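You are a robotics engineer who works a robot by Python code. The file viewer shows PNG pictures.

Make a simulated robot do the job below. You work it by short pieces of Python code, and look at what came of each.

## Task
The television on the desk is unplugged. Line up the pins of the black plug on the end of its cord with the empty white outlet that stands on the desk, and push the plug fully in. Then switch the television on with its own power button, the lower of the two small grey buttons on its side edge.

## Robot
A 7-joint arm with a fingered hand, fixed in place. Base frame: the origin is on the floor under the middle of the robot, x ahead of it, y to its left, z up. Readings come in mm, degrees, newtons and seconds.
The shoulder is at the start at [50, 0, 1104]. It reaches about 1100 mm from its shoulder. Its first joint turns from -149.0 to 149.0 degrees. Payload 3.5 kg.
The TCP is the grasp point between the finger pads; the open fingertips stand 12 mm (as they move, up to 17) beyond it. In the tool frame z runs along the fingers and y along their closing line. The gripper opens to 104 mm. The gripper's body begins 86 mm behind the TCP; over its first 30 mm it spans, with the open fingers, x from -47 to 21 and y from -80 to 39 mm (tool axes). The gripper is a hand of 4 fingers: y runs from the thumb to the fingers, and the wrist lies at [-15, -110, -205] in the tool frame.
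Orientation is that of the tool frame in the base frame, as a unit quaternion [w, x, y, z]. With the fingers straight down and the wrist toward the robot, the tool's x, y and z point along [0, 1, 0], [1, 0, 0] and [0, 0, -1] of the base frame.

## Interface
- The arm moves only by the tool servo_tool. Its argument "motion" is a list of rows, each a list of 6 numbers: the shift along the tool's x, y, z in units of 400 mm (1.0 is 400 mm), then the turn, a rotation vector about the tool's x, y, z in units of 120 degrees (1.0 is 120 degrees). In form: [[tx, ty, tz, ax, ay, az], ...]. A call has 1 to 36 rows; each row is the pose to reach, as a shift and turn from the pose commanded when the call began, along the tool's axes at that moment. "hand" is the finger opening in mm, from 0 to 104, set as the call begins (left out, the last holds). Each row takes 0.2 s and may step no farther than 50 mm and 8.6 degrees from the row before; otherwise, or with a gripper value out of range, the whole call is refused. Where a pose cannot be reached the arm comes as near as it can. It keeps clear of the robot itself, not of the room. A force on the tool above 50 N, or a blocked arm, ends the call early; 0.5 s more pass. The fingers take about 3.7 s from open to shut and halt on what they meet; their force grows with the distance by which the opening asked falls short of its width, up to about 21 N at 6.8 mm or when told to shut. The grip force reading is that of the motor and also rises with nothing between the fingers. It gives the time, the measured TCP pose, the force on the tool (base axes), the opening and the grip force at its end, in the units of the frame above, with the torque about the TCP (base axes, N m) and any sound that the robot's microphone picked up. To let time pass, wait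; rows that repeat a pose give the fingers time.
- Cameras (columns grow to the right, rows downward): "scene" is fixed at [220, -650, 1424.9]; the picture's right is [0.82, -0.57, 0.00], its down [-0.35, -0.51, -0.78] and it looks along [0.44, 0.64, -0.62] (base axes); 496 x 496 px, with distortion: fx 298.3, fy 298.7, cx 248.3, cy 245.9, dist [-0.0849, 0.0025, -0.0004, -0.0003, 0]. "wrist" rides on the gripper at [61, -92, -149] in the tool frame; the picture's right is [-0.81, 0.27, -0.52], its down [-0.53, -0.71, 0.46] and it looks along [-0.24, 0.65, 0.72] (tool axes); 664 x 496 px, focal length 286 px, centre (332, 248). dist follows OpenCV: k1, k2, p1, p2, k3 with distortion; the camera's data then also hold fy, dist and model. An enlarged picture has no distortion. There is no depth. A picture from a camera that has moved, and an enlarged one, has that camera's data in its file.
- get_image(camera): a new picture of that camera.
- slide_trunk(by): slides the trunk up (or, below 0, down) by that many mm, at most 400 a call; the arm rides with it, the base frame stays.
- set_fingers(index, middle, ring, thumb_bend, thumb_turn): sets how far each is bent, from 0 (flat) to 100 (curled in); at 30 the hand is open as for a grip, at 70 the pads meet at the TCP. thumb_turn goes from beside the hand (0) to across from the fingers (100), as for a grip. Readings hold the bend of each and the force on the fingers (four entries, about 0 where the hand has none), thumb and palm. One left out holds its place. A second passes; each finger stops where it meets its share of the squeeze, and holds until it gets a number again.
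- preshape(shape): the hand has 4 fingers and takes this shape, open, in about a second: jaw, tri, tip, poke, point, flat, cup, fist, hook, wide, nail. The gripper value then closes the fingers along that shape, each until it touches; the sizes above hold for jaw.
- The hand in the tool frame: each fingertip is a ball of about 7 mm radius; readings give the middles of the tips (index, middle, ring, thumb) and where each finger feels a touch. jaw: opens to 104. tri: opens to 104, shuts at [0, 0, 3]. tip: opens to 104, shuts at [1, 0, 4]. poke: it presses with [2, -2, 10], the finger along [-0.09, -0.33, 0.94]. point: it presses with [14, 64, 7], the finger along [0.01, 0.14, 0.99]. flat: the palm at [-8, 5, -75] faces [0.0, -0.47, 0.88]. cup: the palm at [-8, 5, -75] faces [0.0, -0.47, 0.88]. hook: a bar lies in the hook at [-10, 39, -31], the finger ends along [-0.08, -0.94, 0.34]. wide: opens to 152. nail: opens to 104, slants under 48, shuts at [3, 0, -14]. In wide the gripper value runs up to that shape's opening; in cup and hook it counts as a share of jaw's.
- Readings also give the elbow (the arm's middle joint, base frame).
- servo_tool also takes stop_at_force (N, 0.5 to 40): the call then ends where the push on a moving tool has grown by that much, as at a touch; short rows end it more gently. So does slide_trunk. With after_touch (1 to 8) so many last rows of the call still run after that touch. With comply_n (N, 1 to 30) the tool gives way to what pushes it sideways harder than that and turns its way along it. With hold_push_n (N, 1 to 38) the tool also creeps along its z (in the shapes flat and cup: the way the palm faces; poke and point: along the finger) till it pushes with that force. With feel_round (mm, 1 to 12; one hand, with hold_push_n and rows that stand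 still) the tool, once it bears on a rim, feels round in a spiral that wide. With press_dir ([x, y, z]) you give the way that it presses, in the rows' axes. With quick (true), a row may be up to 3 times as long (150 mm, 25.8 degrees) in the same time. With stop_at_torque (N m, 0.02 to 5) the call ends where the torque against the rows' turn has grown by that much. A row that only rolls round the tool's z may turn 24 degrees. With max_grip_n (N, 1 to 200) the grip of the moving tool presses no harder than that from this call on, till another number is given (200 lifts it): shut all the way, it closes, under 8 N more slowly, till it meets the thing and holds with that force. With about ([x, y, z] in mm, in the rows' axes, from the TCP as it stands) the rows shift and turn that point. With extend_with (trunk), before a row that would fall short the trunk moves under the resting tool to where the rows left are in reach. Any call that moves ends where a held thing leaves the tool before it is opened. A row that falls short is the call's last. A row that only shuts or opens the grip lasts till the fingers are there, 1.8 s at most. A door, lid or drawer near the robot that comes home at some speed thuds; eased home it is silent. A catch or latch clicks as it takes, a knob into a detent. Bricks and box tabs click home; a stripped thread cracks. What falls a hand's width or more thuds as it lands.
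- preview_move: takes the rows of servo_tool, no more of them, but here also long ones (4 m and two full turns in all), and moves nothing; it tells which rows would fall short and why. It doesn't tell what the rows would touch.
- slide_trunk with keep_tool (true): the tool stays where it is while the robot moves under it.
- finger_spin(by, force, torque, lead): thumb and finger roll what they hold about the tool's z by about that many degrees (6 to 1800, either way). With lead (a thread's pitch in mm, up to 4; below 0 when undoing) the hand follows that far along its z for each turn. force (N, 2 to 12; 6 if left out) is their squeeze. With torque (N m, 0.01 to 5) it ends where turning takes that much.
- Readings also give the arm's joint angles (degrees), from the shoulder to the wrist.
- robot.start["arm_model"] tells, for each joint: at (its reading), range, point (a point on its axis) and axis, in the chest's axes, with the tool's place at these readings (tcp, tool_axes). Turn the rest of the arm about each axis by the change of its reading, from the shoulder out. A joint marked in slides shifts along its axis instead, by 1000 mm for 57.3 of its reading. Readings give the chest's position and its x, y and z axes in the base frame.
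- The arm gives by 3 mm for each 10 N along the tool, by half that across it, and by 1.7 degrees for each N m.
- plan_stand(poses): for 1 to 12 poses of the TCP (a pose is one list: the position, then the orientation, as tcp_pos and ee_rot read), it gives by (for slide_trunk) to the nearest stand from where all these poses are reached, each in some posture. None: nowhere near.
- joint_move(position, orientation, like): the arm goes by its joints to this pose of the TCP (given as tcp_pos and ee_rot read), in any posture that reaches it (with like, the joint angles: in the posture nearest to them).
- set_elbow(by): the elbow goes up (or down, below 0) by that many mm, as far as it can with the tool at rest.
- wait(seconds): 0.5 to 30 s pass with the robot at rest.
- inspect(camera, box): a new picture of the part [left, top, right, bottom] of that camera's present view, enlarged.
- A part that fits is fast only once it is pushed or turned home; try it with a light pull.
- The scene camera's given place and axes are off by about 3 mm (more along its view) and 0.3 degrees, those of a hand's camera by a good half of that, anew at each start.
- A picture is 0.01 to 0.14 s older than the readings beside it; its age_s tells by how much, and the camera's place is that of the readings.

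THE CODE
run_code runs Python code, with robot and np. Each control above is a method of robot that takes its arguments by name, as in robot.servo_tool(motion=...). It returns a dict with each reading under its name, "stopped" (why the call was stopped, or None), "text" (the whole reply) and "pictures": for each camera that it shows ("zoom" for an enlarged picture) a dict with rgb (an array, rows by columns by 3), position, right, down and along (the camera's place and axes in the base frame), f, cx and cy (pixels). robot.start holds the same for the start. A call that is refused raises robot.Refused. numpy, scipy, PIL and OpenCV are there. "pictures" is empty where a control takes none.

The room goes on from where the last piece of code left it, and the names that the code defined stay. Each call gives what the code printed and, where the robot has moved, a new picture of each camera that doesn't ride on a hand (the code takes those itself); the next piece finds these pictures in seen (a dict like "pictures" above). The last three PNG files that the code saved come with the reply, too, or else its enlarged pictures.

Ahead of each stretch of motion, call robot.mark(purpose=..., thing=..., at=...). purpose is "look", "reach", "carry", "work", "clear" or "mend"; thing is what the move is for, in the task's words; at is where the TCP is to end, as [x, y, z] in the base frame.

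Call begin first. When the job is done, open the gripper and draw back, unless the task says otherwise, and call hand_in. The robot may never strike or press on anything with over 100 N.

Request:
begin()

```text
The code runs in /workdir/runs/start0.
time: 0.0
tcp_pos: [391.5, 377.3, 1096.8]
ee_rot: [0.001, 0.707, 0.708, 0.0]
force: [0.0, 0.4, 0.3]
moment: [-0.01, 0.0, -0.01]
grip_width: 103.7
grasp_force: 0.0
shape: jaw
bend: [30.0, 30.0, 30.0, 30.0, 97.0]
finger forces: [0.1, 0.1, 0.0, 0.0, 0.1, 0.0]
fingertips: [[5.9, 58.4, 3.3], [-10.6, 59.1, 3.7], [-27.9, 59.2, -0.4], [-1.0, -59.5, 2.4]]
joint angles: [-57.2, 114.8, 2.1, 2.1, -30.4, -92.2, 49.8]
elbow: [232.3, 284.3, 1259.7]
trunk travel left (down, up): [-589.0, 121.0]
chest position: [-1.2, 2.4, 1103.0]
chest axes: [[1.0, -0.0002, 0.0007], [0.0002, 1.0, -0.0009], [-0.0007, 0.0009, 1.0]]
at 0 s; pictures: scene
```

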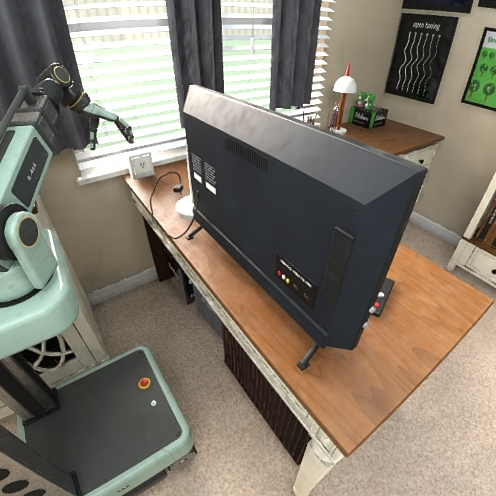

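```python
from PIL import Image
import json
print({k:v for k,v in robot.start.items() if k!='pictures'})
def save(p,name):
    Image.fromarray(np.array(p['rgb']).astype(np.uint8)).save(name)
def meta(p): return {k:v for k,v in p.items() if k!='rgb'}
w0=robot.get_image(camera='wrist')['pictures']['wrist']; save(w0,'w0.png'); print(meta(w0))
z0=robot.inspect(camera='scene',box=[115,135,225,245])['pictures']['zoom']; save(z0,'z0.png'); print(meta(z0))
z1=robot.inspect(camera='scene',box=[310,230,430,350])['pictures']['zoom']; save(z1,'z1.png'); print(meta(z1))
```

```text
{'stopped': None, 'text': 'time: 0.0\ntcp_pos: [391.5, 377.3, 1096.8]\nee_rot: [0.001, 0.707, 0.708, 0.0]\nforce: [0.0, 0.4, 0.3]\nmoment: [-0.01, 0.0, -0.01]\ngrip_width: 103.7\ngrasp_force: 0.0\nshape: jaw\nbend: [30.0, 30.0, 30.0, 30.0, 97.0]\nfinger forces: [0.1, 0.1, 0.0, 0.0, 0.1, 0.0]\nfingertips: [[5.9, 58.4, 3.3], [-10.6, 59.1, 3.7], [-27.9, 59.2, -0.4], [-1.0, -59.5, 2.4]]\njoint angles: [-57.2, 114.8, 2.1, 2.1, -30.4, -92.2, 49.8]\nelbow: [232.3, 284.3, 1259.7]\ntrunk travel left (down, up): [-589.0, 121.0]\nchest position: [-1.2, 2.4, 1103.0]\nchest axes: [[1.0, -0.0002, 0.0007], [0.0002, 1.0, -0.0009], [-0.0007, 0.0009, 1.0]]', 'time': 0.0, 'tcp_pos': [391.5, 377.3, 1096.8], 'ee_rot': [0.001, 0.707, 0.708, 0.0], 'force': [0.0, 0.4, 0.3], 'moment': [-0.01, 0.0, -0.01], 'grip_width': 103.7, 'grasp_force': 0.0, 'shape': 'jaw', 'bend': [30.0, 30.0, 30.0, 30.0, 97.0], 'finger forces': [0.1, 0.1, 0.0, 0.0, 0.1, 0.0], 'fingertips': [[5.9, 58.4, 3.3], [-10.6, 59.1, 3.7], [-27.9, 59.2, -0.4], [-1.0, -59.5, 2.4]], 'joint angles': [-57.2, 114.8, 2.1, 2.1, -30.4, -92.2, 49.8], 'elbow': [232.3, 284.3, 1259.7], 'trunk travel left (down, up)': [-589.0, 121.0], 'chest position': [-1.2, 2.4, 1103.0], 'chest axes':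 [[1.0, -0.0002, 0.0007], [0.0002, 1.0, -0.0009], [-0.0007, 0.0009, 1.0]], 'arm_model': {'at': [-57.23, 114.79, 2.08, 2.08, -30.43, -92.25, 49.83], 'range': [[-147.0, 147.0], [38.0, 138.0], [0.0, 14.0], [0.0, 14.0], [-164.0, 164.0], [-115.0, 115.0], [-172.0, 172.0]], 'point': [[50.7, -0.9, -129.4], [50.8, -1.0, 0.6], [206.3, 240.3, 133.3], [234.0, 283.3, 157.0], [234.0, 283.3, 157.0], [283.2, 359.6, 198.9], [322.3, 359.6, 147.0]], 'axis': [[-0.0007, 0.0009, -1.0], [0.8409, -0.5412, -0.0011], [0.4917, 0.763, 0.4196], [0.4917, 0.763, 0.4196], [0.4917, 0.763, 0.4196], [0.6105, -0.6457, 0.4588], [0.6012, 0.0006, -0.7991]], 'slides': [False, False, True, True, False, False, False], 'tcp': [393.5, 374.7, -6.4], 'tool_axes': [[0.0002, 1.0, 0.0009], [1.0, -0.0002, -0.0008], [-0.0008, 0.0009, -1.0]]}}
{'position': array([ 300.2,  439. , 1246. ]), 'right': array([ 0.2743, -0.8098,  0.5186]), 'down': array([-0.7133, -0.533 , -0.4552]), 'along': array([ 0.6451, -0.2451, -0.7238]), 'f': 286.1, 'cx': 332.0, 'cy': 248.0, 'age_s': 0.04}
{'position': array([ 220. , -650. , 1424.9]), 'right': array([ 0.8244, -0.566 ,  0.    ]), 'down': array([-0.3527, -0.5137, -0.7821]), 'along': array([ 0.4426,  0.6448, -0.6231]), 'f': 1297.5, 'cx': 597.1, 'cy': 497.8, 'age_s': 0.084}
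{'position': array([ 220. , -650. , 1424.9]), 'right': array([ 0.8244, -0.566 ,  0.    ]), 'down': array([-0.3527, -0.5137, -0.7821]), 'along': array([ 0.4426,  0.6448, -0.6231]), 'f': 1151.0, 'cx': -239.0, 'cy': 69.1, 'age_s': 0.084}
at 0 s; pictures: w0.png, z0.png, z1.png
```

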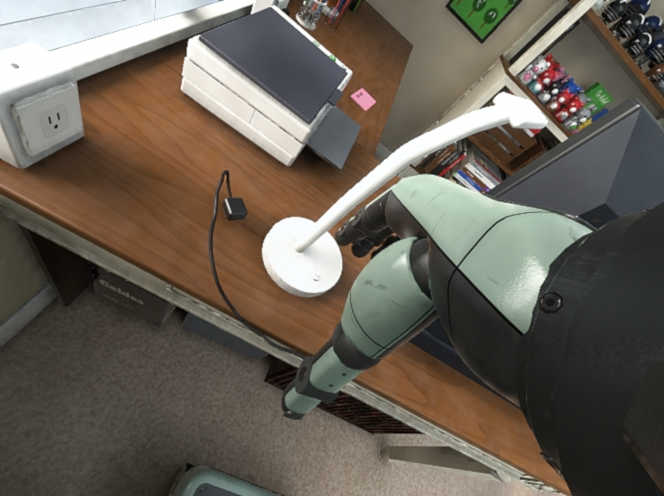

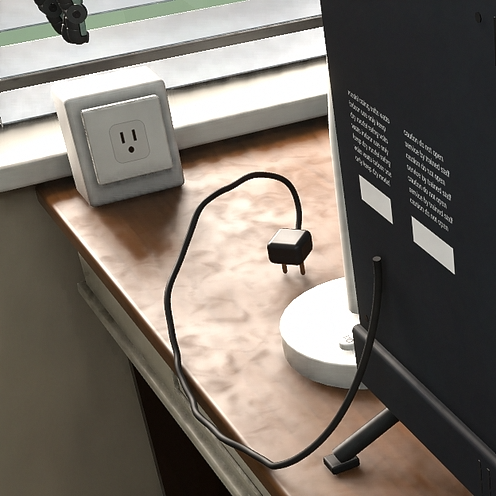

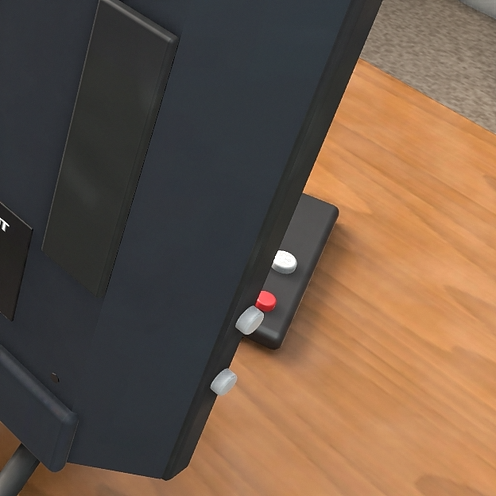

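```python
def zoom(cam,box,name):
    p=robot.inspect(camera=cam,box=box)['pictures']['zoom']; save(p,name); print(name,p['rgb'].shape,meta(p)); return p
zp_w=zoom('wrist',[195,170,275,230],'a.png')
zp_s=zoom('scene',[158,168,198,208],'b.png')
zo_w=zoom('wrist',[0,70,130,170],'c.png')
```

```text
a.png (496, 664, 3) {'position': array([ 300.2,  439. , 1246. ]), 'right': array([ 0.2743, -0.8098,  0.5186]), 'down': array([-0.7133, -0.533 , -0.4552]), 'along': array([ 0.6451, -0.2451, -0.7238]), 'f': 2365.4, 'cx': 1133.9, 'cy': 644.8, 'age_s': 0.04}
b.png (496, 496, 3) {'position': array([ 220. , -650. , 1424.9]), 'right': array([ 0.8244, -0.566 ,  0.    ]), 'down': array([-0.3527, -0.5137, -0.7821]), 'along': array([ 0.4426,  0.6448, -0.6231]), 'f': 3603.8, 'cx': 1105.7, 'cy': 953.6, 'age_s': 0.084}
c.png (496, 664, 3) {'position': array([ 300.2,  439. , 1246. ]), 'right': array([ 0.2743, -0.8098,  0.5186]), 'down': array([-0.7133, -0.533 , -0.4552]), 'along': array([ 0.6451, -0.2451, -0.7238]), 'f': 1419.2, 'cx': 1646.7, 'cy': 882.9, 'age_s': 0.04}
at 0 s; pictures: a.png, b.png, c.png
```

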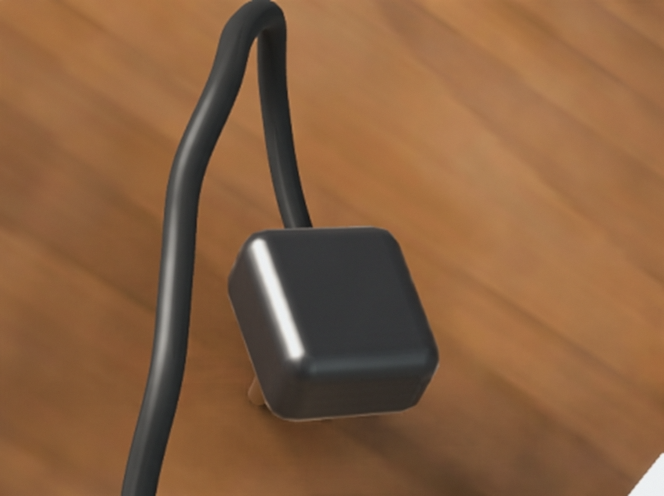

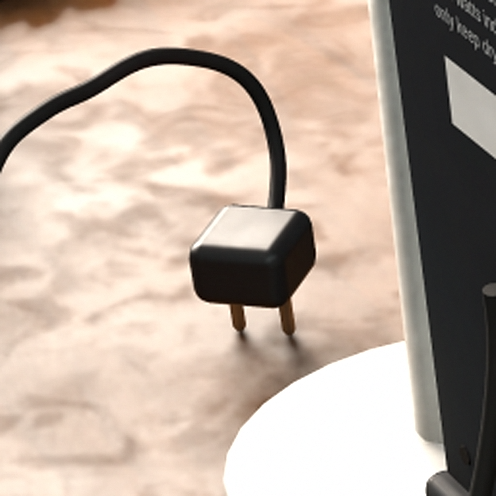

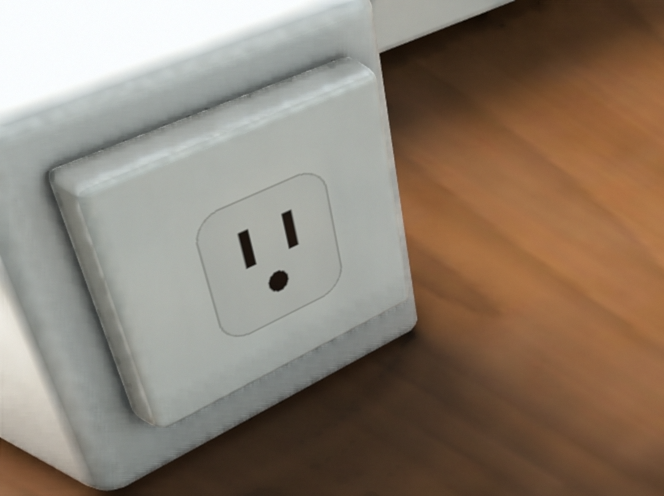

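```python
zo_s=zoom('scene',[121,145,161,185],'d.png')
zb_s=zoom('scene',[345,290,395,340],'e.png')
s0=robot.get_image(camera='scene')['pictures']['scene']; print(meta(s0))
Image.fromarray(s0['rgb']).resize((992,992),Image.LANCZOS).save('f.png')
```

```text
d.png (496, 496, 3) {'position': array([ 220. , -650. , 1424.9]), 'right': array([ 0.8244, -0.566 ,  0.    ]), 'down': array([-0.3527, -0.5137, -0.7821]), 'along': array([ 0.4426,  0.6448, -0.6231]), 'f': 3489.3, 'cx': 1527.2, 'cy': 1211.8, 'age_s': 0.084}
e.png (496, 496, 3) {'position': array([ 220. , -650. , 1424.9]), 'right': array([ 0.8244, -0.566 ,  0.    ]), 'down': array([-0.3527, -0.5137, -0.7821]), 'along': array([ 0.4426,  0.6448, -0.6231]), 'f': 2757.7, 'cx': -904.1, 'cy': -406.4, 'age_s': 0.084}
{'position': array([ 220. , -650. , 1424.9]), 'right': array([ 0.8244, -0.566 ,  0.    ]), 'down': array([-0.3527, -0.5137, -0.7821]), 'along': array([ 0.4426,  0.6448, -0.6231]), 'f': 298.3, 'cx': 248.3, 'cy': 245.9, 'fy': 298.7, 'dist': array([-0.0849,  0.0025, -0.0004, -0.0003,  0.    ]), 'model': 'radial', 'age_s': 0.084}
at 0 s; pictures: d.png, e.png, f.png
```

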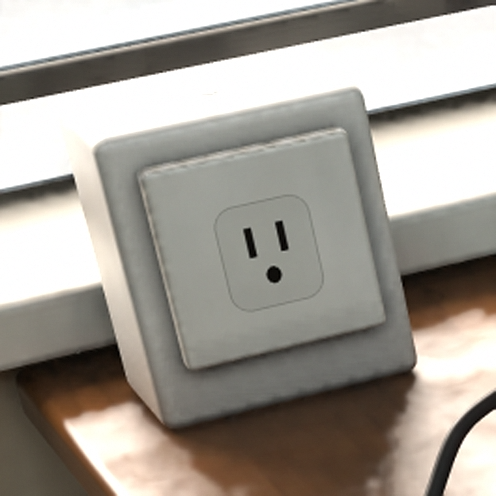

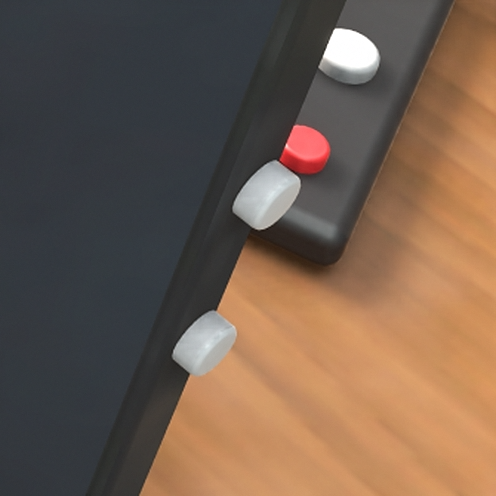

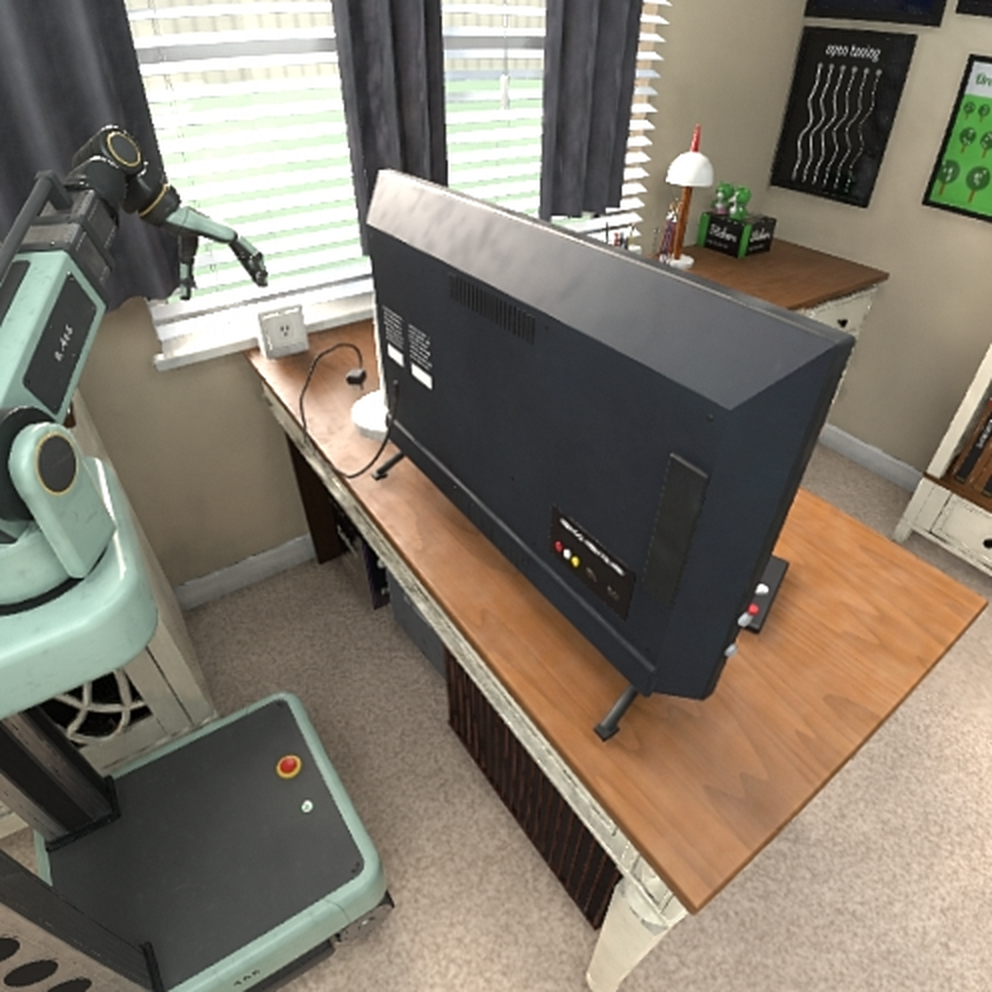

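```python
import cv2
from scipy.spatial.transform import Rotation as Rot
np.set_printoptions(precision=2,suppress=True)
def ray(p,u,v):
    if 'dist' in p:
        K=np.array([[p['f'],0,p['cx']],[0,p['fy'],p['cy']],[0,0,1]])
        x,y=cv2.undistortPoints(np.array([[[u,v]]],float),K,np.array(p['dist']))[0,0]
    else:
        x=(u-p['cx'])/p['f']; y=(v-p['cy'])/p['f']
    d=np.array(p['right'])*x+np.array(p['down'])*y+np.array(p['along'])
    return np.array(p['position'],float), d/np.linalg.norm(d)
def tri(*obs):
    A=np.zeros((3,3));b=np.zeros(3);rs=[]
    for p,u,v in obs:
        o,d=ray(p,u,v);M=np.eye(3)-np.outer(d,d);A+=M;b+=M@o;rs.append((o,M))
    X=np.linalg.solve(A,b)
    return X,[round(float(np.linalg.norm(M@(X-o))),2) for o,M in rs]
def onz(p,u,v,z):
    o,d=ray(p,u,v);return o+d*(z-o[2])/d[2]
def onplane(p,u,v,P,n):
    o,d=ray(p,u,v);return o+d*((np.array(P)-o)@n)/(d@n)
def proj(p,X):
    d=np.array(X,float)-p['position'];x=d@p['right']/(d@p['along']);y=d@p['down']/(d@p['along'])
    if 'dist' in p:
        k1,k2,p1,p2,k3=p['dist'];r2=x*x+y*y;s=1+k1*r2+k2*r2*r2
        x,y=x*s+2*p1*x*y+p2*(r2+2*x*x),y*s+p1*(r2+2*y*y)+2*p2*x*y
        return np.array([p['f']*x+p['cx'],p['fy']*y+p['cy']]).T
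    return np.array([p['f']*x+p['cx'],p['f']*y+p['cy']]).T
for n,a,b in [('slotL',(247,249),(250.5,243)),('slotR',(290.5,229),(282,235.5)),('gnd',(278.5,281),(274,274.5)),
  ('plateTL',(75,196),(146,178)),('plateTR',(375,72),(346,133)),('plateBL',(160,425),(190,369)),('plateBR',(408,302),(385,320)),('boxBL',(108,490),(172,428)),('boxBR',(416,328),(415,369))]:
    print(n,tri((zo_w,*a),(zo_s,*b)))
for n,a,b in [('pinL',(254,402),(240,331)),('cord',(298,228),(276,208)),('cordtop',(262,10),(175,55))]:
    print(n,tri((zp_w,*a),(zp_s,*b)))
for a in [(258,236),(385,232),(432,358),(298,360)]:
    for b in [(228,207),(302,212),(272,254),(195,247)]:
        print(a,b,tri((zp_w,*a),(zp_s,*b)))
```

```text
slotL (array([554.22, 731.69, 862.64]), [2.9, 2.9])
slotR (array([566.84, 731.46, 862.81]), [2.82, 2.82])
gnd (array([560.49, 731.8 , 847.9 ]), [2.99, 2.99])
plateTL (array([520.86, 733.58, 895.73]), [2.08, 2.08])
plateTR (array([600.4 , 732.65, 896.89]), [2.43, 2.43])
plateBL (array([520.96, 734.53, 816.97]), [3.9, 3.9])
plateBR (array([599.55, 732.21, 817.66]), [2.01, 2.01])
boxBL (array([510.4 , 744.78, 789.79]), [3.8, 3.8])
boxBR (array([611.18, 742.83, 789.61]), [2.94, 2.94])
pinL (array([625.38, 497.77, 782.36]), [2.66, 2.66])
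cord (array([648.39, 508.77, 818.53]), [0.14, 0.14])
cordtop (array([631.31, 528.17, 880.39]), [5.91, 5.91])
(258, 236) (228, 207) (array([633.65, 512.74, 823.48]), [2.42, 2.42])
(258, 236) (302, 212) (array([656.98, 516.88, 806.43]), [5.22, 5.22])
(258, 236) (272, 254) (array([650.15, 516.59, 799.74]), [4.31, 4.31])
(258, 236) (195, 247) (array([625.64, 511.9 , 818.49]), [11.81, 11.81])
(385, 232) (228, 207) (array([630.63, 489.93, 840.16]), [9.39, 9.39])
(385, 232) (302, 212) (array([653.68, 493.14, 823.85]), [2.28, 2.28])
(385, 232) (272, 254) (array([646.52, 492.42, 817.91]), [11.61, 11.61])
(385, 232) (195, 247) (array([622.38, 488.78, 835.76]), [18.58, 18.58])
(432, 358) (228, 207) (array([616.35, 468.1 , 845.34]), [0.45, 0.45])
(432, 358) (302, 212) (array([637.8 , 469.78, 830.18]), [6.97, 6.97])
(432, 358) (272, 254) (array([631.31, 469.52, 823.65]), [2.17, 2.17])
(432, 358) (195, 247) (array([608.81, 467.49, 840.33]), [9.49, 9.49])
(298, 360) (228, 207) (array([618.85, 491.18, 828.96]), [6.73, 6.73])
(298, 360) (302, 212) (array([640.52, 493.72, 813.14]), [14.68, 14.68])
(298, 360) (272, 254) (array([634.36, 493.91, 805.82]), [5.36, 5.36])
(298, 360) (195, 247) (array([611.56, 490.9 , 823.3 ]), [2.5, 2.5])
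at 0 s; pictures: none, as the robot has not moved
```

```python
zl_w=zoom('wrist',[240,170,400,310],'a.png')
zl2_w=zoom('wrist',[380,60,664,272],'b.png')
zp_s2=zoom('scene',[168,178,192,202],'c.png')
print('TV top-left',tri((s0,190,85),(w0,636,100)))
for n,uv in [('footL',(190,238)),('footR',(303,366)),('desk near corner',(347,456)),('desk right',(494,301)),('desk left',(124,176))]:
    print(n,onz(s0,*uv,787))
print('lamp base',onz(w0,302,255,805))
```

```text
a.png (496, 664, 3) {'position': array([ 300.2,  439. , 1246. ]), 'right': array([ 0.27, -0.81,  0.52]), 'down': array([-0.71, -0.53, -0.46]), 'along': array([ 0.65, -0.25, -0.72]), 'f': 1013.7, 'cx': 374.5, 'cy': 276.3, 'age_s': 0.04}
b.png (496, 664, 3) {'position': array([ 300.2,  439. , 1246. ]), 'right': array([ 0.27, -0.81,  0.52]), 'down': array([-0.71, -0.53, -0.46]), 'along': array([ 0.65, -0.25, -0.72]), 'f': 669.0, 'cx': -112.2, 'cy': 439.7, 'age_s': 0.04}
c.png (496, 496, 3) {'position': array([ 220. , -650. , 1424.9]), 'right': array([ 0.82, -0.57,  0.  ]), 'down': array([-0.35, -0.51, -0.78]), 'along': array([ 0.44,  0.64, -0.62]), 'f': 3945.7, 'cx': 1158.5, 'cy': 991.9, 'age_s': 0.084}
TV top-left (array([ 620.86,  235.44, 1262.73]), [1.35, 1.35])
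footL [527.46 164.78 787.  ]
footR [ 525.78 -427.6   787.  ]
desk near corner [ 467.81 -616.97  787.  ]
desk right [1123.22 -615.52  787.  ]
desk left [477.83 822.92 787.  ]
lamp base [634.8  342.22 805.  ]
at 0 s; pictures: a.png, b.png, c.png
```

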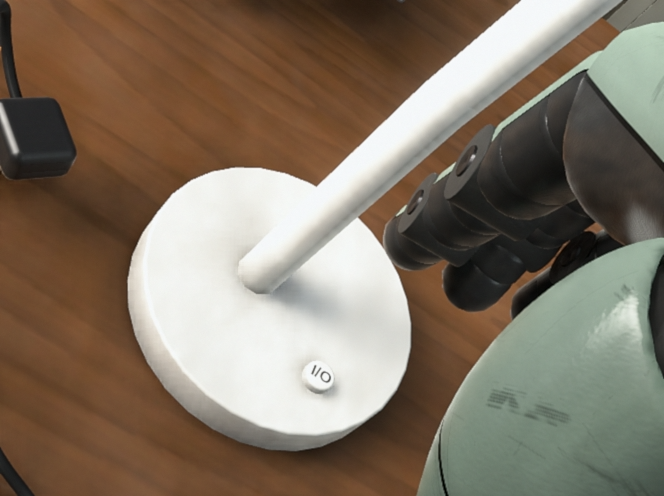

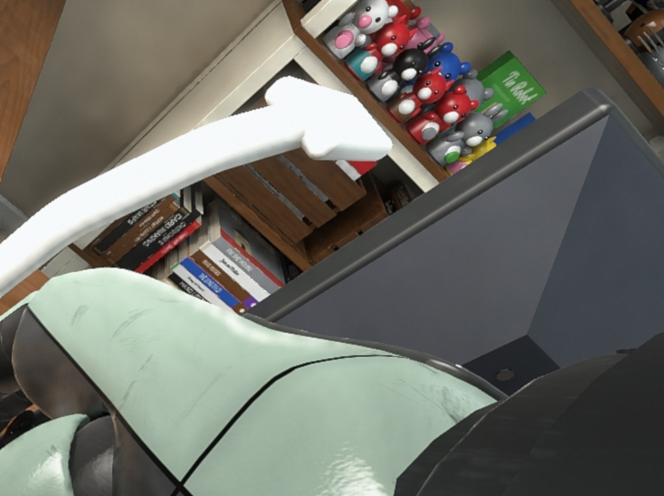

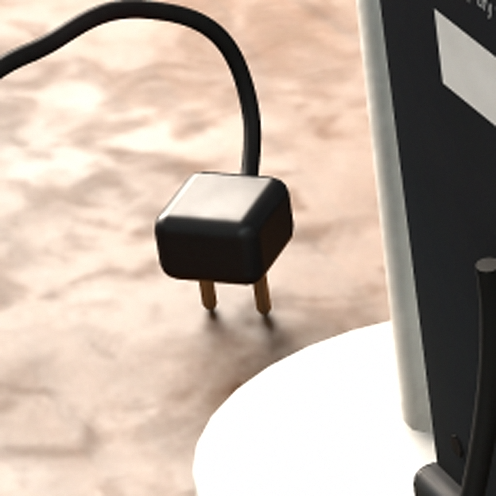

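```python
for z in (780,783,786):
    print(z,onz(zp_s2,210,310,z),onz(zp_s2,264,314,z),onz(zp_w,254,402,z),onz(zp_w,326,419,z))
def enh(p,box,name,s=4,g=0.55):
    im=np.array(p['rgb'])[box[1]:box[3],box[0]:box[2]].astype(float)/255
    im=(im**g*255).astype(np.uint8)
    Image.fromarray(im).resize((im.shape[1]*s,im.shape[0]*s),Image.BICUBIC).save(name)
def zavg(cam,box,n=6):
    ps=[robot.inspect(camera=cam,box=box)['pictures']['zoom'] for i in range(n)]
    p=dict(ps[0]);p['rgb']=np.mean([q['rgb'].astype(float) for q in ps],0);return p
zp_s2=zavg('scene',[168,178,192,202]); zp_w=zavg('wrist',[195,170,275,230])
enh(zp_s2,[130,150,320,340],'a.png',5)
enh(zp_w,[200,190,470,460],'b.png',3)
```

```text
780 [623.61 499.39 780.  ] [637.38 486.62 780.  ] [630.3  498.37 780.  ] [636.87 483.76 780.  ]
783 [621.74 494.04 783.  ] [635.43 481.33 783.  ] [628.18 497.99 783.  ] [634.71 483.47 783.  ]
786 [619.86 488.7  786.  ] [633.49 476.04 786.  ] [626.05 497.61 786.  ] [632.54 483.19 786.  ]
at 0 s; pictures: a.png, b.png
```

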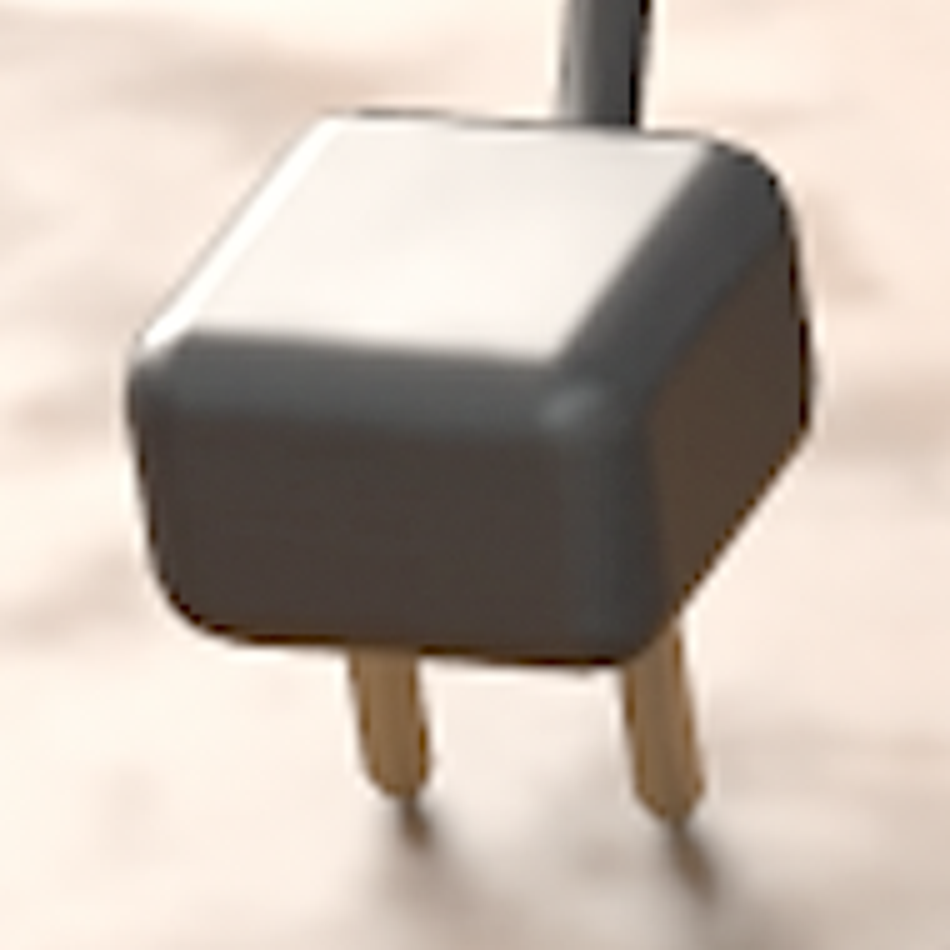

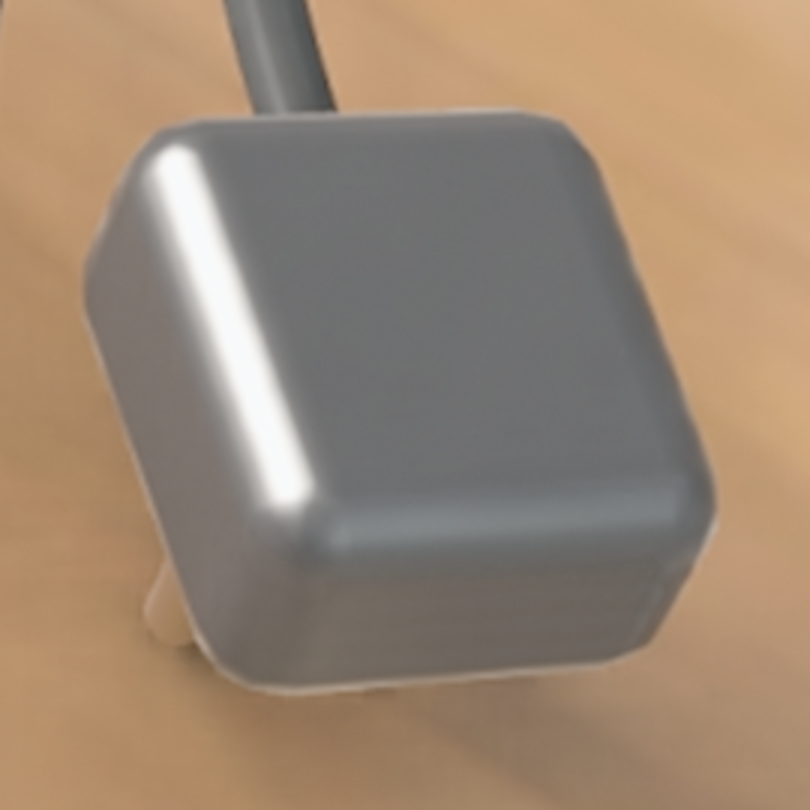

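```python
nb=onz(zl_w,258,275,810); bt=onz(zl_w,318,376,812); print(nb,bt)
d=bt-nb; n=np.array([-d[1],d[0],0]); n/=np.linalg.norm(n)
for uv in [(340,208),(400,160),(450,130),(500,115),(545,122)]:
    print('lamp',onplane(w0,*uv,nb,n))
# cord by epipolar match
from scipy.interpolate import interp1d
def dens(P,n=400):
    P=np.array(P,float);s=np.r_[0,np.cumsum(np.linalg.norm(np.diff(P,axis=0),axis=1))];return interp1d(s,P,axis=0,kind='quadratic')(np.linspace(0,s[-1],n))
cs=dens([(299,228),(298,205),(288,182),(262,174),(235,184),(203,204),(186,245),(168,295),(176,350),(195,412),(230,441),(272,465),(315,445),(350,395),(372,335),(378,262)])
for uv in [(230,196),(228,182),(226,171),(221,180),(216,196),(212,230),(212,262),(219,288),(235,312),(262,333),(295,350)]:
    rs=[tri((w0,*uv),(z0,*c)) for c in cs]; e=np.array([r[1][0] for r in rs])
    idx=[i for i in range(1,len(e)-1) if e[i]<=e[i-1] and e[i]<e[i+1] and e[i]<6]
    print(uv,[(i,rs[i][0].round(0),e[i]) for i in idx])
AM=robot.start['arm_model']
def fk(q,chest=np.array([-1.2,2.4,1103.0]),all=False):
    R=np.eye(3);t=np.zeros(3);pts=[]
    for i in range(7):
        a=np.array(AM['axis'][i]);a=a/np.linalg.norm(a);p=np.array(AM['point'][i]);dq=q[i]-AM['at'][i]
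        pts.append(R@p+t+chest)
        if AM['slides'][i]: t=t+R@a*dq*1000/57.3
        else:
            Ri=Rot.from_rotvec(a*np.radians(dq)).as_matrix(); t=t+R@(p-Ri@p); R=R@Ri
    P=R@np.array(AM['tcp'])+t+chest; M=R@np.array(AM['tool_axes']).T
    return (P,M,pts) if all else (P,M)
print(fk(AM['at'],all=True))
```

```text
[642.45 354.7  810.  ] [604.78 301.65 812.  ]
lamp [640.3  351.67 954.19]
lamp [ 632.8   341.11 1081.25]
lamp [ 623.85  328.52 1146.93]
lamp [ 610.68  309.97 1189.33]
lamp [ 592.79  284.77 1211.49]
(230, 196) [(57, array([594., 500., 888.]), np.float64(0.21)), (384, array([737., 530., 713.]), np.float64(0.34))]
(228, 182) [(15, array([658., 526., 839.]), np.float64(0.07)), (45, array([620., 517., 882.]), np.float64(0.13))]
(226, 171) [(30, array([653., 534., 863.]), np.float64(1.63))]
(221, 180) [(12, array([663., 539., 827.]), np.float64(0.18)), (47, array([620., 527., 877.]), np.float64(0.04)), (398, array([755., 565., 722.]), np.float64(0.26))]
(216, 196) [(64, array([587., 517., 877.]), np.float64(0.34)), (375, array([746., 560., 675.]), np.float64(0.37))]
(212, 230) [(93, array([541., 493., 864.]), np.float64(0.2)), (333, array([699., 528., 613.]), np.float64(0.32))]
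(212, 262) [(119, array([510., 468., 837.]), np.float64(0.02)), (298, array([639., 486., 587.]), np.float64(0.28))]
(219, 288) [(140, array([487., 439., 821.]), np.float64(0.03)), (275, array([584., 439., 601.]), np.float64(0.28))]
(235, 312) [(164, array([475., 399., 801.]), np.float64(0.09)), (258, array([536., 385., 645.]), np.float64(0.07))]
(262, 333) [(176, array([462., 348., 810.]), np.float64(0.09)), (245, array([501., 327., 706.]), np.float64(0.07))]
(295, 350) [(174, array([450., 299., 844.]), np.float64(0.03)), (248, array([487., 266., 746.]), np.float64(0.05))]
(array([ 392.3,  377.1, 1096.6]), array([[ 0.,  1., -0.],
       [ 1., -0.,  0.],
       [ 0., -0., -1.]]), [array([ 49.5,   1.5, 973.6]), array([  49.6,    1.4, 1103.6]), array([ 205.1,  242.7, 1236.3]), array([ 232.8,  285.7, 1260. ]), array([ 232.8,  285.7, 1260. ]), array([ 282. ,  362. , 1301.9]), array([ 321.1,  362. , 1250. ])])
at 0 s; pictures: none, as the robot has not moved
```

```python
from scipy.optimize import least_squares
from scipy.spatial.transform import Slerp
from scipy.interpolate import CubicSpline
def q2R(q): return Rot.from_quat([q[1],q[2],q[3],q[0]]).as_matrix()
def R2q(M):
    q=Rot.from_matrix(M).as_quat(); return [float(q[3]),float(q[0]),float(q[1]),float(q[2])]
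last=robot.start
def pose(r=None):
    r=r or last; return np.array(r['tcp_pos'],float),q2R(r['ee_rot'])
def show(r):
    global last; last=r; print(r['text']); print('stopped:',r['stopped']); return r
def rows_from(poses,base=None):
    P0,R0=base or pose()
    return [list(map(float,np.r_[R0.T@(P-P0)/400,np.degrees(Rot.from_matrix(R0.T@M).as_rotvec())/120])) for P,M in poses]
def ease(n):
    t=np.arange(1,n+1)/n; return 0.5*t+0.5*(3*t*t-2*t**3)
def path(P1,R1,via=None,n=None,base=None,step=35,ang=6):
    P0,R0=base or pose();P1=np.array(P1,float)
    C=(P0+P1)/2 if via is None else np.array(via,float)
    L=np.linalg.norm(C-P0)+np.linalg.norm(P1-C);A=np.degrees(Rot.from_matrix(R0.T@R1).magnitude())
    n=n or max(2,int(np.ceil(max(L/step,A/ang))))
    sl=Slerp([0,1],Rot.from_matrix([R0,R1]))
    return [((1-s)**2*P0+2*s*(1-s)*C+s*s*P1,sl(min(s,1)).as_matrix()) for s in ease(n)]
def ik(P,M,q0,chest):
    def f(x):
        q=[x[0],x[1],x[2],x[2],x[3],x[4],x[5]];p,m=fk(q,chest)
        return np.r_[p-P,300*Rot.from_matrix(m.T@M).as_rotvec()]
    s=least_squares(f,[q0[0],q0[1],q0[2],q0[4],q0[5],q0[6]]);x=s.x
    return np.array([x[0],x[1],x[2],x[2],x[3],x[4],x[5]])
def Rgrasp(az,phi):
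    c=np.array([np.cos(np.radians(az)),np.sin(np.radians(az)),0]);dn=np.array([0,0,-1.]);s,k=np.sin(np.radians(phi)),np.cos(np.radians(phi))
    z=k*dn-s*c;x=k*c+s*dn;return np.c_[x,np.cross(z,x),z]
def Rins(phi):
    c=np.array([0,0,1.]);dn=np.array([0,1.,0]);s,k=np.sin(np.radians(phi)),np.cos(np.radians(phi))
    z=k*dn-s*c;x=k*c+s*dn;return np.c_[x,np.cross(z,x),z]
ch=np.array(last['chest position'])
Rg=Rgrasp(45.5,15);Pg=np.array([633,492,818.])
qg=ik(Pg,Rg,AM['at'],ch);print(qg)
for dz in (0,100):
  for q0 in ([-50,70,7,7,0,15,50],[-50,70,7,7,-170,-15,170]):
    print(dz,ik(np.array([560,715,858.]),Rins(15),q0,ch+[0,0,dz]),ik(np.array([560,670,858.]),Rins(15),q0,ch+[0,0,dz]))
Ppre=Pg-125*Rg[:,2];print(Ppre)
pp=path(Ppre,Rg,via=[540,530,1070])
print(len(pp),robot.preview_move(motion=rows_from(pp))['text'])
```

```text
[-48.24  84.02  11.54  11.54 -36.82 -98.85  86.74]
0 [-51.96  72.31   8.06   8.06  -0.66   5.75  81.42] [-49.37  71.38   7.12   7.12 -21.32   7.15 101.4 ]
0 [ -51.95   72.3     8.06    8.06 -180.76   -5.76  261.51] [ -49.36   71.37    7.12    7.12 -201.4    -7.17  281.47]
100 [-51.95  64.69   9.12   9.12  -0.33  13.37  81.08] [-49.36  63.45   8.22   8.22 -10.24  14.82  90.13]
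100 [ -51.94   64.68    9.12    9.12 -180.37  -13.38  261.12] [ -49.35   63.44    8.22    8.22 -190.28  -14.84  270.17]
[655.68 515.08 938.74]
12 every row is in reach
fingertips at the last pose, as now bent (base frame): [[702.0, 476.0, 934.0], [691.0, 464.0, 938.0], [680.0, 453.0, 946.0], [614.0, 554.0, 937.0]]
at 0 s; pictures: scene
```

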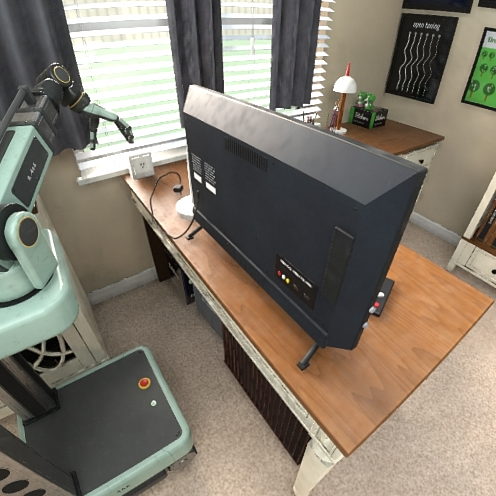

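```python
robot.mark(purpose='reach',thing='black plug',at=Pg.tolist())
show(robot.preshape(shape='tri'))
show(robot.servo_tool(motion=rows_from(path(Ppre,Rg,via=[540,530,1070])),hand=80))
w1=robot.get_image(camera='wrist')['pictures']['wrist']; save(w1,'a.png')
u,v=proj(w1,[632,491,805]);print(u,v)
zp1=zoom('wrist',[int(u-56),int(v-42),int(u+56),int(v+42)],'b.png')
zs1=zoom('scene',[115,115,225,225],'c.png')
```

```text
time: 0.9
tcp_pos: [390.9, 377.7, 1096.7]
ee_rot: [0.002, 0.707, 0.708, 0.0]
force: [0.2, 0.4, 0.1]
moment: [-0.02, 0.03, -0.02]
grip_width: 102.2
grasp_force: 0.1
shape: tri
bend: [31.0, 30.0, 92.0, 30.0, 97.0]
finger forces: [0.0, 0.0, 0.1, 0.0, 0.0, 0.0]
fingertips: [[8.9, 58.1, 2.4], [-8.8, 59.5, 3.4], [-25.2, -7.1, -49.7], [-1.0, -59.5, 2.4]]
joint angles: [-57.3, 114.8, 2.1, 2.1, -30.5, -92.3, 49.8]
elbow: [231.6, 285.4, 1260.5]
trunk travel left (down, up): [-589.0, 121.0]
chest position: [-1.2, 2.4, 1103.0]
chest axes: [[1.0, 0.0, 0.0007], [0.0, 1.0, -0.0009], [-0.0007, 0.0009, 1.0]]
stopped: None
time: 4.5
tcp_pos: [656.8, 514.8, 938.4]
ee_rot: [0.048, 0.915, 0.383, -0.12]
force: [0.2, -0.3, 0.1]
moment: [-0.01, -0.02, -0.02]
grip_width: 79.9
grasp_force: 0.1
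shape: tri
bend: [39.0, 39.0, 95.0, 40.0, 98.0]
finger forces: [0.0, 0.0, 0.0, 0.1, 0.0, 0.0]
fingertips: [[8.6, 46.9, 3.5], [-9.2, 47.0, 3.9], [-24.8, -7.4, -55.5], [0.2, -48.5, 2.7]]
joint angles: [-47.9, 92.6, 12.4, 12.4, -37.6, -105.5, 81.3]
elbow: [540.6, 542.5, 1137.4]
joints allow a turn about the tool's z of: [10.0, -150.0]
trunk travel left (down, up): [-589.0, 121.0]
chest position: [-0.8, 2.8, 1103.0]
chest axes: [[1.0, 0.0, 0.0003], [0.0, 1.0, -0.0013], [-0.0003, 0.0013, 1.0]]
stopped: None
253.95323887314413 348.3101060337147
b.png (496, 664, 3) {'position': array([ 661.2,  647.1, 1068.8]), 'right': array([-0.26, -0.66,  0.71]), 'down': array([-0.95,  0.05, -0.3 ]), 'along': array([ 0.16, -0.75, -0.64]), 'f': 1689.6, 'cx': 798.5, 'cy': -342.5, 'age_s': 0.018}
c.png (496, 496, 3) {'position': array([ 220. , -650. , 1424.9]), 'right': array([ 0.82, -0.57,  0.  ]), 'down': array([-0.35, -0.51, -0.78]), 'along': array([ 0.44,  0.64, -0.62]), 'f': 1289.8, 'cx': 596.5, 'cy': 585.7, 'age_s': 0.129}
at 4 s; pictures: scene, a.png, b.png, c.png
```

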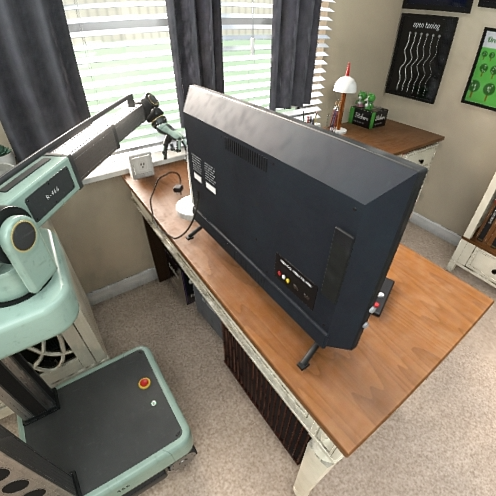

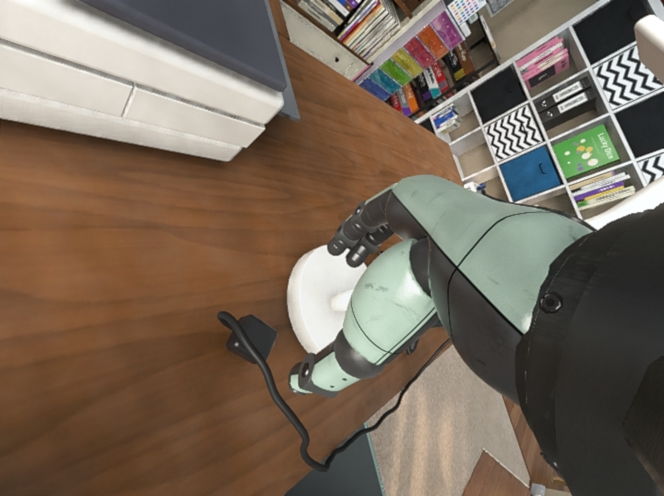

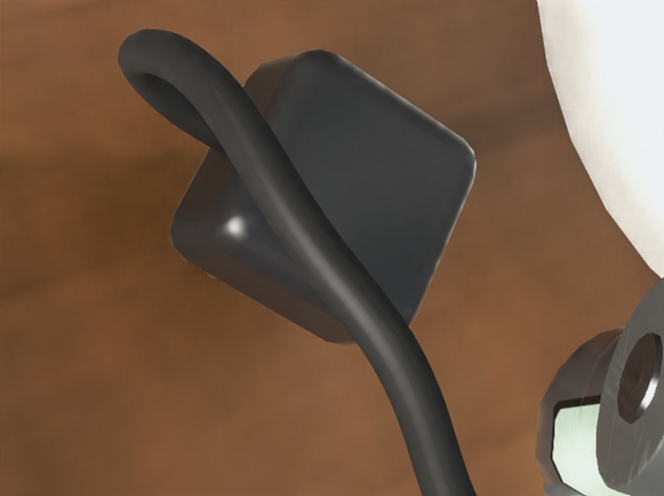

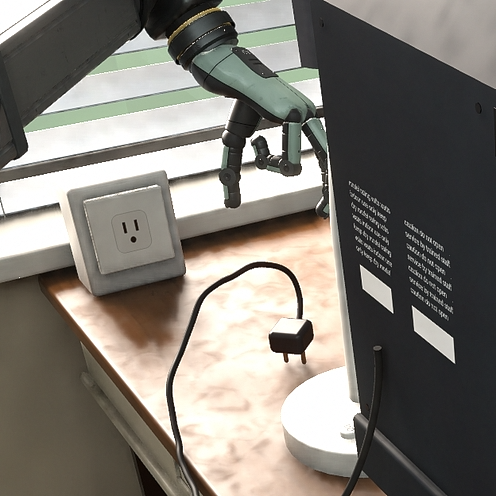

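```python
def raybox(o,d,C,M,h):
    oo=M.T@(o-C);dd=M.T@d;t0=-oo@dd;t=t0+np.linspace(-35,35,281)
    Q=np.abs(oo+t[:,None]*dd)-h
    return np.min(np.linalg.norm(np.maximum(Q,0),axis=1)+np.minimum(Q.max(1),0))
sil_w=[(200+x/3,190+y/3) for x,y in [(220,119),(400,112),(520,110),(575,125),(600,175),(660,340),(712,480),(712,540),(680,595),(645,652),(500,677),(290,693),(225,675),(170,565),(110,385),(85,290),(105,215),(150,137)]]
sil_s=[(130+x/5,150+y/5) for x,y in [(340,112),(500,118),(700,133),(775,170),(800,270),(815,400),(750,525),(660,645),(600,666),(480,656),(260,644),(175,612),(140,490),(127,375),(220,240)]]
sil_1=[(262,65),(310,50),(335,53),(390,87),(450,127),(473,152),(474,180),(450,238),(420,305),(340,343),(320,338),(260,304),(195,266),(172,243),(176,213),(198,168)]
def fitbox(views,x0):
    def f(x):
        M=Rot.from_euler('z',x[3],degrees=True).as_matrix()
        return [raybox(*ray(p,u,v),x[:3],M,x[4:7]-x[7])-x[7] for p,S in views for u,v in S]
    s=least_squares(f,x0,diff_step=1e-4);return s.x,np.std(s.fun)
x0=np.array([632,491,812,45,17,16,11,4.])
print(fitbox([(zp_w,sil_w),(zp1,sil_1)],x0))
print(fitbox([(zp_s2,sil_s),(zp1,sil_1)],x0))
print(fitbox([(zp_s2,sil_s),(zp_w,sil_w)],x0))
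print(fitbox([(zp_w,sil_w),(zp1,sil_1),(zp_s2,sil_s)],x0))
c1=dens([(234,328),(226,323),(222,317),(228,318),(236,328),(250,349),(264,366),(273,391),(290,414),(305,437),(305,455),(320,467)])
cdir=np.array([.7,.714,0]);wdir=np.array([-.714,.7,0])
for uv in [(229,190),(228,182),(227,174),(225,171),(221,180),(218,188),(216,196),(214,212),(212,230),(212,262)]:
    rs=[tri((w0,*uv),(w1,*c)) for c in c1]; e=np.array([r[1][0] for r in rs])
    idx=[i for i in range(1,len(e)-1) if e[i]<=e[i-1] and e[i]<e[i+1] and e[i]<6]
    print(uv,[(i,np.array([(rs[i][0]-x0[:3])@cdir,(rs[i][0]-x0[:3])@wdir,rs[i][0][2]]).round(0),float(e[i])) for i in idx])
P,M=pose()
tips=[P+M@np.array(t) for t in last['fingertips']]
zt=robot.inspect(camera='wrist',box=[200,215,460,410])['pictures']['zoom']
zt2=robot.inspect(camera='scene',box=[155,130,195,170])['pictures']['zoom']
def draw(p,pts,name,r=7):
    im=np.ascontiguousarray(np.array(p['rgb']).astype(np.uint8))
    for X in pts:
        u,v=proj(p,X);rr=r*p['f']/((np.array(X)-p['position'])@p['along'])
        cv2.circle(im,(int(u*16),int(v*16)),int(rr*16),(255,0,0),1,cv2.LINE_AA,4)
    Image.fromarray(im).save(name)
draw(zt,tips,'a.png');draw(zt2,tips,'b.png')
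```

```text
(array([640.73, 491.97, 807.25,  46.13,  19.64,  17.66,  11.89,   5.57]), np.float64(0.2616726524265602))
(array([637.  , 493.45, 810.91,  44.2 ,  20.86,  17.27,   7.37, -12.64]), np.float64(2.0970403808106997))
(array([632.17, 490.43, 814.26,  44.29,  17.84,  15.63,  10.72,  -1.97]), np.float64(1.1288979272412496))
(array([637.14, 492.85, 811.04,  43.73,  19.19,  16.92,   8.56,  -9.22]), np.float64(1.7746180749977023))
(229, 190) [(14, array([ 40.,  -0., 819.]), 0.02), (16, array([ 41.,  -1., 818.]), 0.03), (85, array([ 31.,   6., 832.]), 0.01)]
(228, 182) [(13, array([ 46.,   5., 835.]), 0.61), (30, array([ 52.,   0., 828.]), 0.02), (75, array([ 40.,   8., 843.]), 0.01)]
(227, 174) [(37, array([ 56.,   5., 844.]), 0.01), (65, array([ 48.,  10., 854.]), 0.03)]
(225, 171) [(6, array([ 51.,  13., 858.]), 0.0), (13, array([ 53.,  12., 856.]), 0.14), (22, array([ 56.,  11., 852.]), 0.0), (82, array([ 46.,  16., 864.]), 0.0)]
(221, 180) [(14, array([ 49.,  11., 839.]), 4.75), (179, array([ 18.,  34., 877.]), 0.04)]
(218, 188) [(215, array([  5.,  41., 873.]), 0.03)]
(216, 196) [(274, array([-13.,  50., 878.]), 0.01)]
(214, 212) [(329, array([-38.,  59., 873.]), 0.01)]
(212, 230) [(349, array([-57.,  63., 853.]), 0.02)]
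(212, 262) [(380, array([-96.,  66., 822.]), 0.06)]
at 4 s; pictures: a.png, b.png
```

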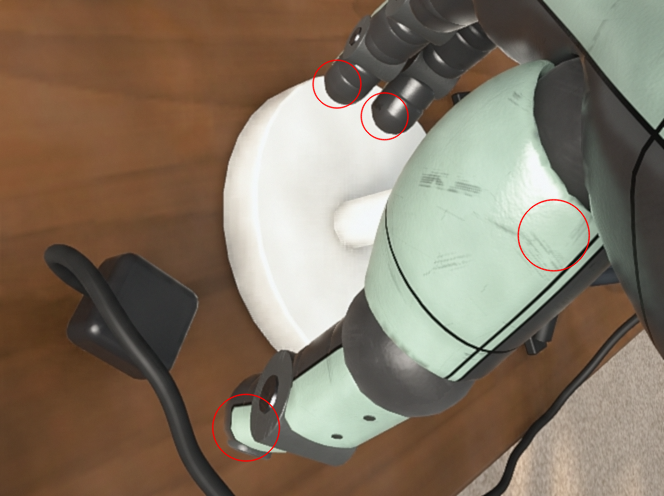

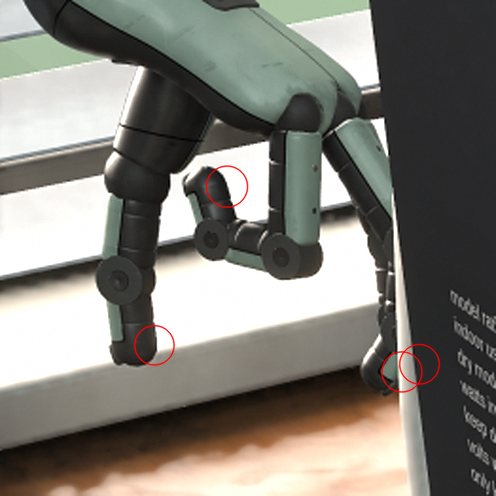

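```python
def is_scene(p): return abs(p['position'][1]+650)<1 and abs(p['position'][2]-1424.9)<1
def corr(p,cal):
    c=cal[:6] if is_scene(p) else cal[6:12]
    B=np.c_[p['right'],p['down'],p['along']];q=dict(p)
    q['position']=np.array(p['position'])+B@c[:3]
    B2=B@Rot.from_rotvec(np.radians(c[3:6])).as_matrix()
    q['right'],q['down'],q['along']=B2.T;return q
pairs=[[(zo_w,247,249),(zo_s,250.5,243)],[(zo_w,290.5,229),(zo_s,282,235.5)],[(zo_w,278.5,281),(zo_s,274,274.5)]]
known=[(zt,345,84,tips[0],1.2),(zt,392,113,tips[1],1.2),(zt2,134,346,tips[3],1.0),(zt2,203,185,tips[2],1.2),(zt2,381,371,tips[1],1.0)]
views=[(zp_w,sil_w),(zp1,sil_1),(zp_s2,sil_s)]
prior=np.array([3,3,5,.3,.3,.3,1.7,1.7,2.5,.17,.17,.17])
def ba(x):
    cal=x[:12];b=x[12:20]+x0;r=list(cal/prior)
    M=Rot.from_euler('z',b[3],degrees=True).as_matrix()
    for p,S in views:
        pc=corr(p,cal); r+=[(raybox(*ray(pc,u,v),b[:3],M,b[4:7]-b[7])-b[7])/0.8 for u,v in S]
    for ob in pairs:
        oc=[(corr(p,cal),u,v) for p,u,v in ob];X,_=tri(*oc)
        for p,u,v in oc:
            o,d=ray(p,u,v);r+=list(np.cross(X-o,d)/0.6)
    for p,u,v,X,s in known:
        o,d=ray(corr(p,cal),u,v);r+=list(np.cross(X-o,d)/s)
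    return np.array(r)
def numjac(f,h=0.02):
    def J(x):
        return np.array([(f(x+h*e)-f(x-h*e))/(2*h) for e in np.eye(len(x))]).T
    return J
s=least_squares(ba,np.r_[np.zeros(12),8,0,-4,1,2,1,1,1],jac=numjac(ba));cal=s.x[:12];box=s.x[12:]+x0
print(cal,box,s.cost)
for ob in pairs: print(tri(*[(corr(p,cal),u,v) for p,u,v in ob]))
for n,a,b in [('plateTL',(75,196),(146,178)),('plateTR',(375,72),(346,133)),('plateBL',(160,425),(190,369)),('plateBR',(408,302),(385,320)),('boxBL',(108,490),(172,428)),('boxBR',(416,328),(415,369))]:
    print(n,tri((corr(zo_w,cal),*a),(corr(zo_s,cal),*b)))
print('pin',tri((corr(zp_w,cal),256,398),(corr(zp_s2,cal),209.5,304)))
print('TV',tri((corr(s0,cal),190,85),(corr(w0,cal),636,100)))
```

```text
[ 1.25  0.36 -2.26 -0.    0.32 -0.02 -1.67  1.03 -3.24  0.15  0.05  0.08] [640.36 494.48 807.18  46.32  19.88  17.82  11.65   5.74] 6.57567910297444
(array([563.55, 744.17, 852.88]), [0.02, 0.02])
(array([576.48, 743.95, 853.08]), [0.02, 0.02])
(array([569.85, 743.98, 838.07]), [0.04, 0.04])
plateTL (array([529.67, 746.91, 886.06]), [0.96, 0.96])
plateTR (array([611.2 , 745.83, 887.54]), [0.18, 0.18])
plateBL (array([529.1 , 746.01, 807.06]), [0.45, 0.45])
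plateBR (array([609.56, 743.86, 807.73]), [0.81, 0.81])
boxBL (array([518.19, 756.05, 779.73]), [0.14, 0.14])
boxBR (array([621.41, 754.54, 779.31]), [0.06, 0.06])
pin (array([632.85, 501.19, 777.85]), [0.23, 0.23])
TV (array([ 625.31,  231.87, 1263.94]), [0.43, 0.43])
at 4 s; pictures: none, as the robot has not moved
```

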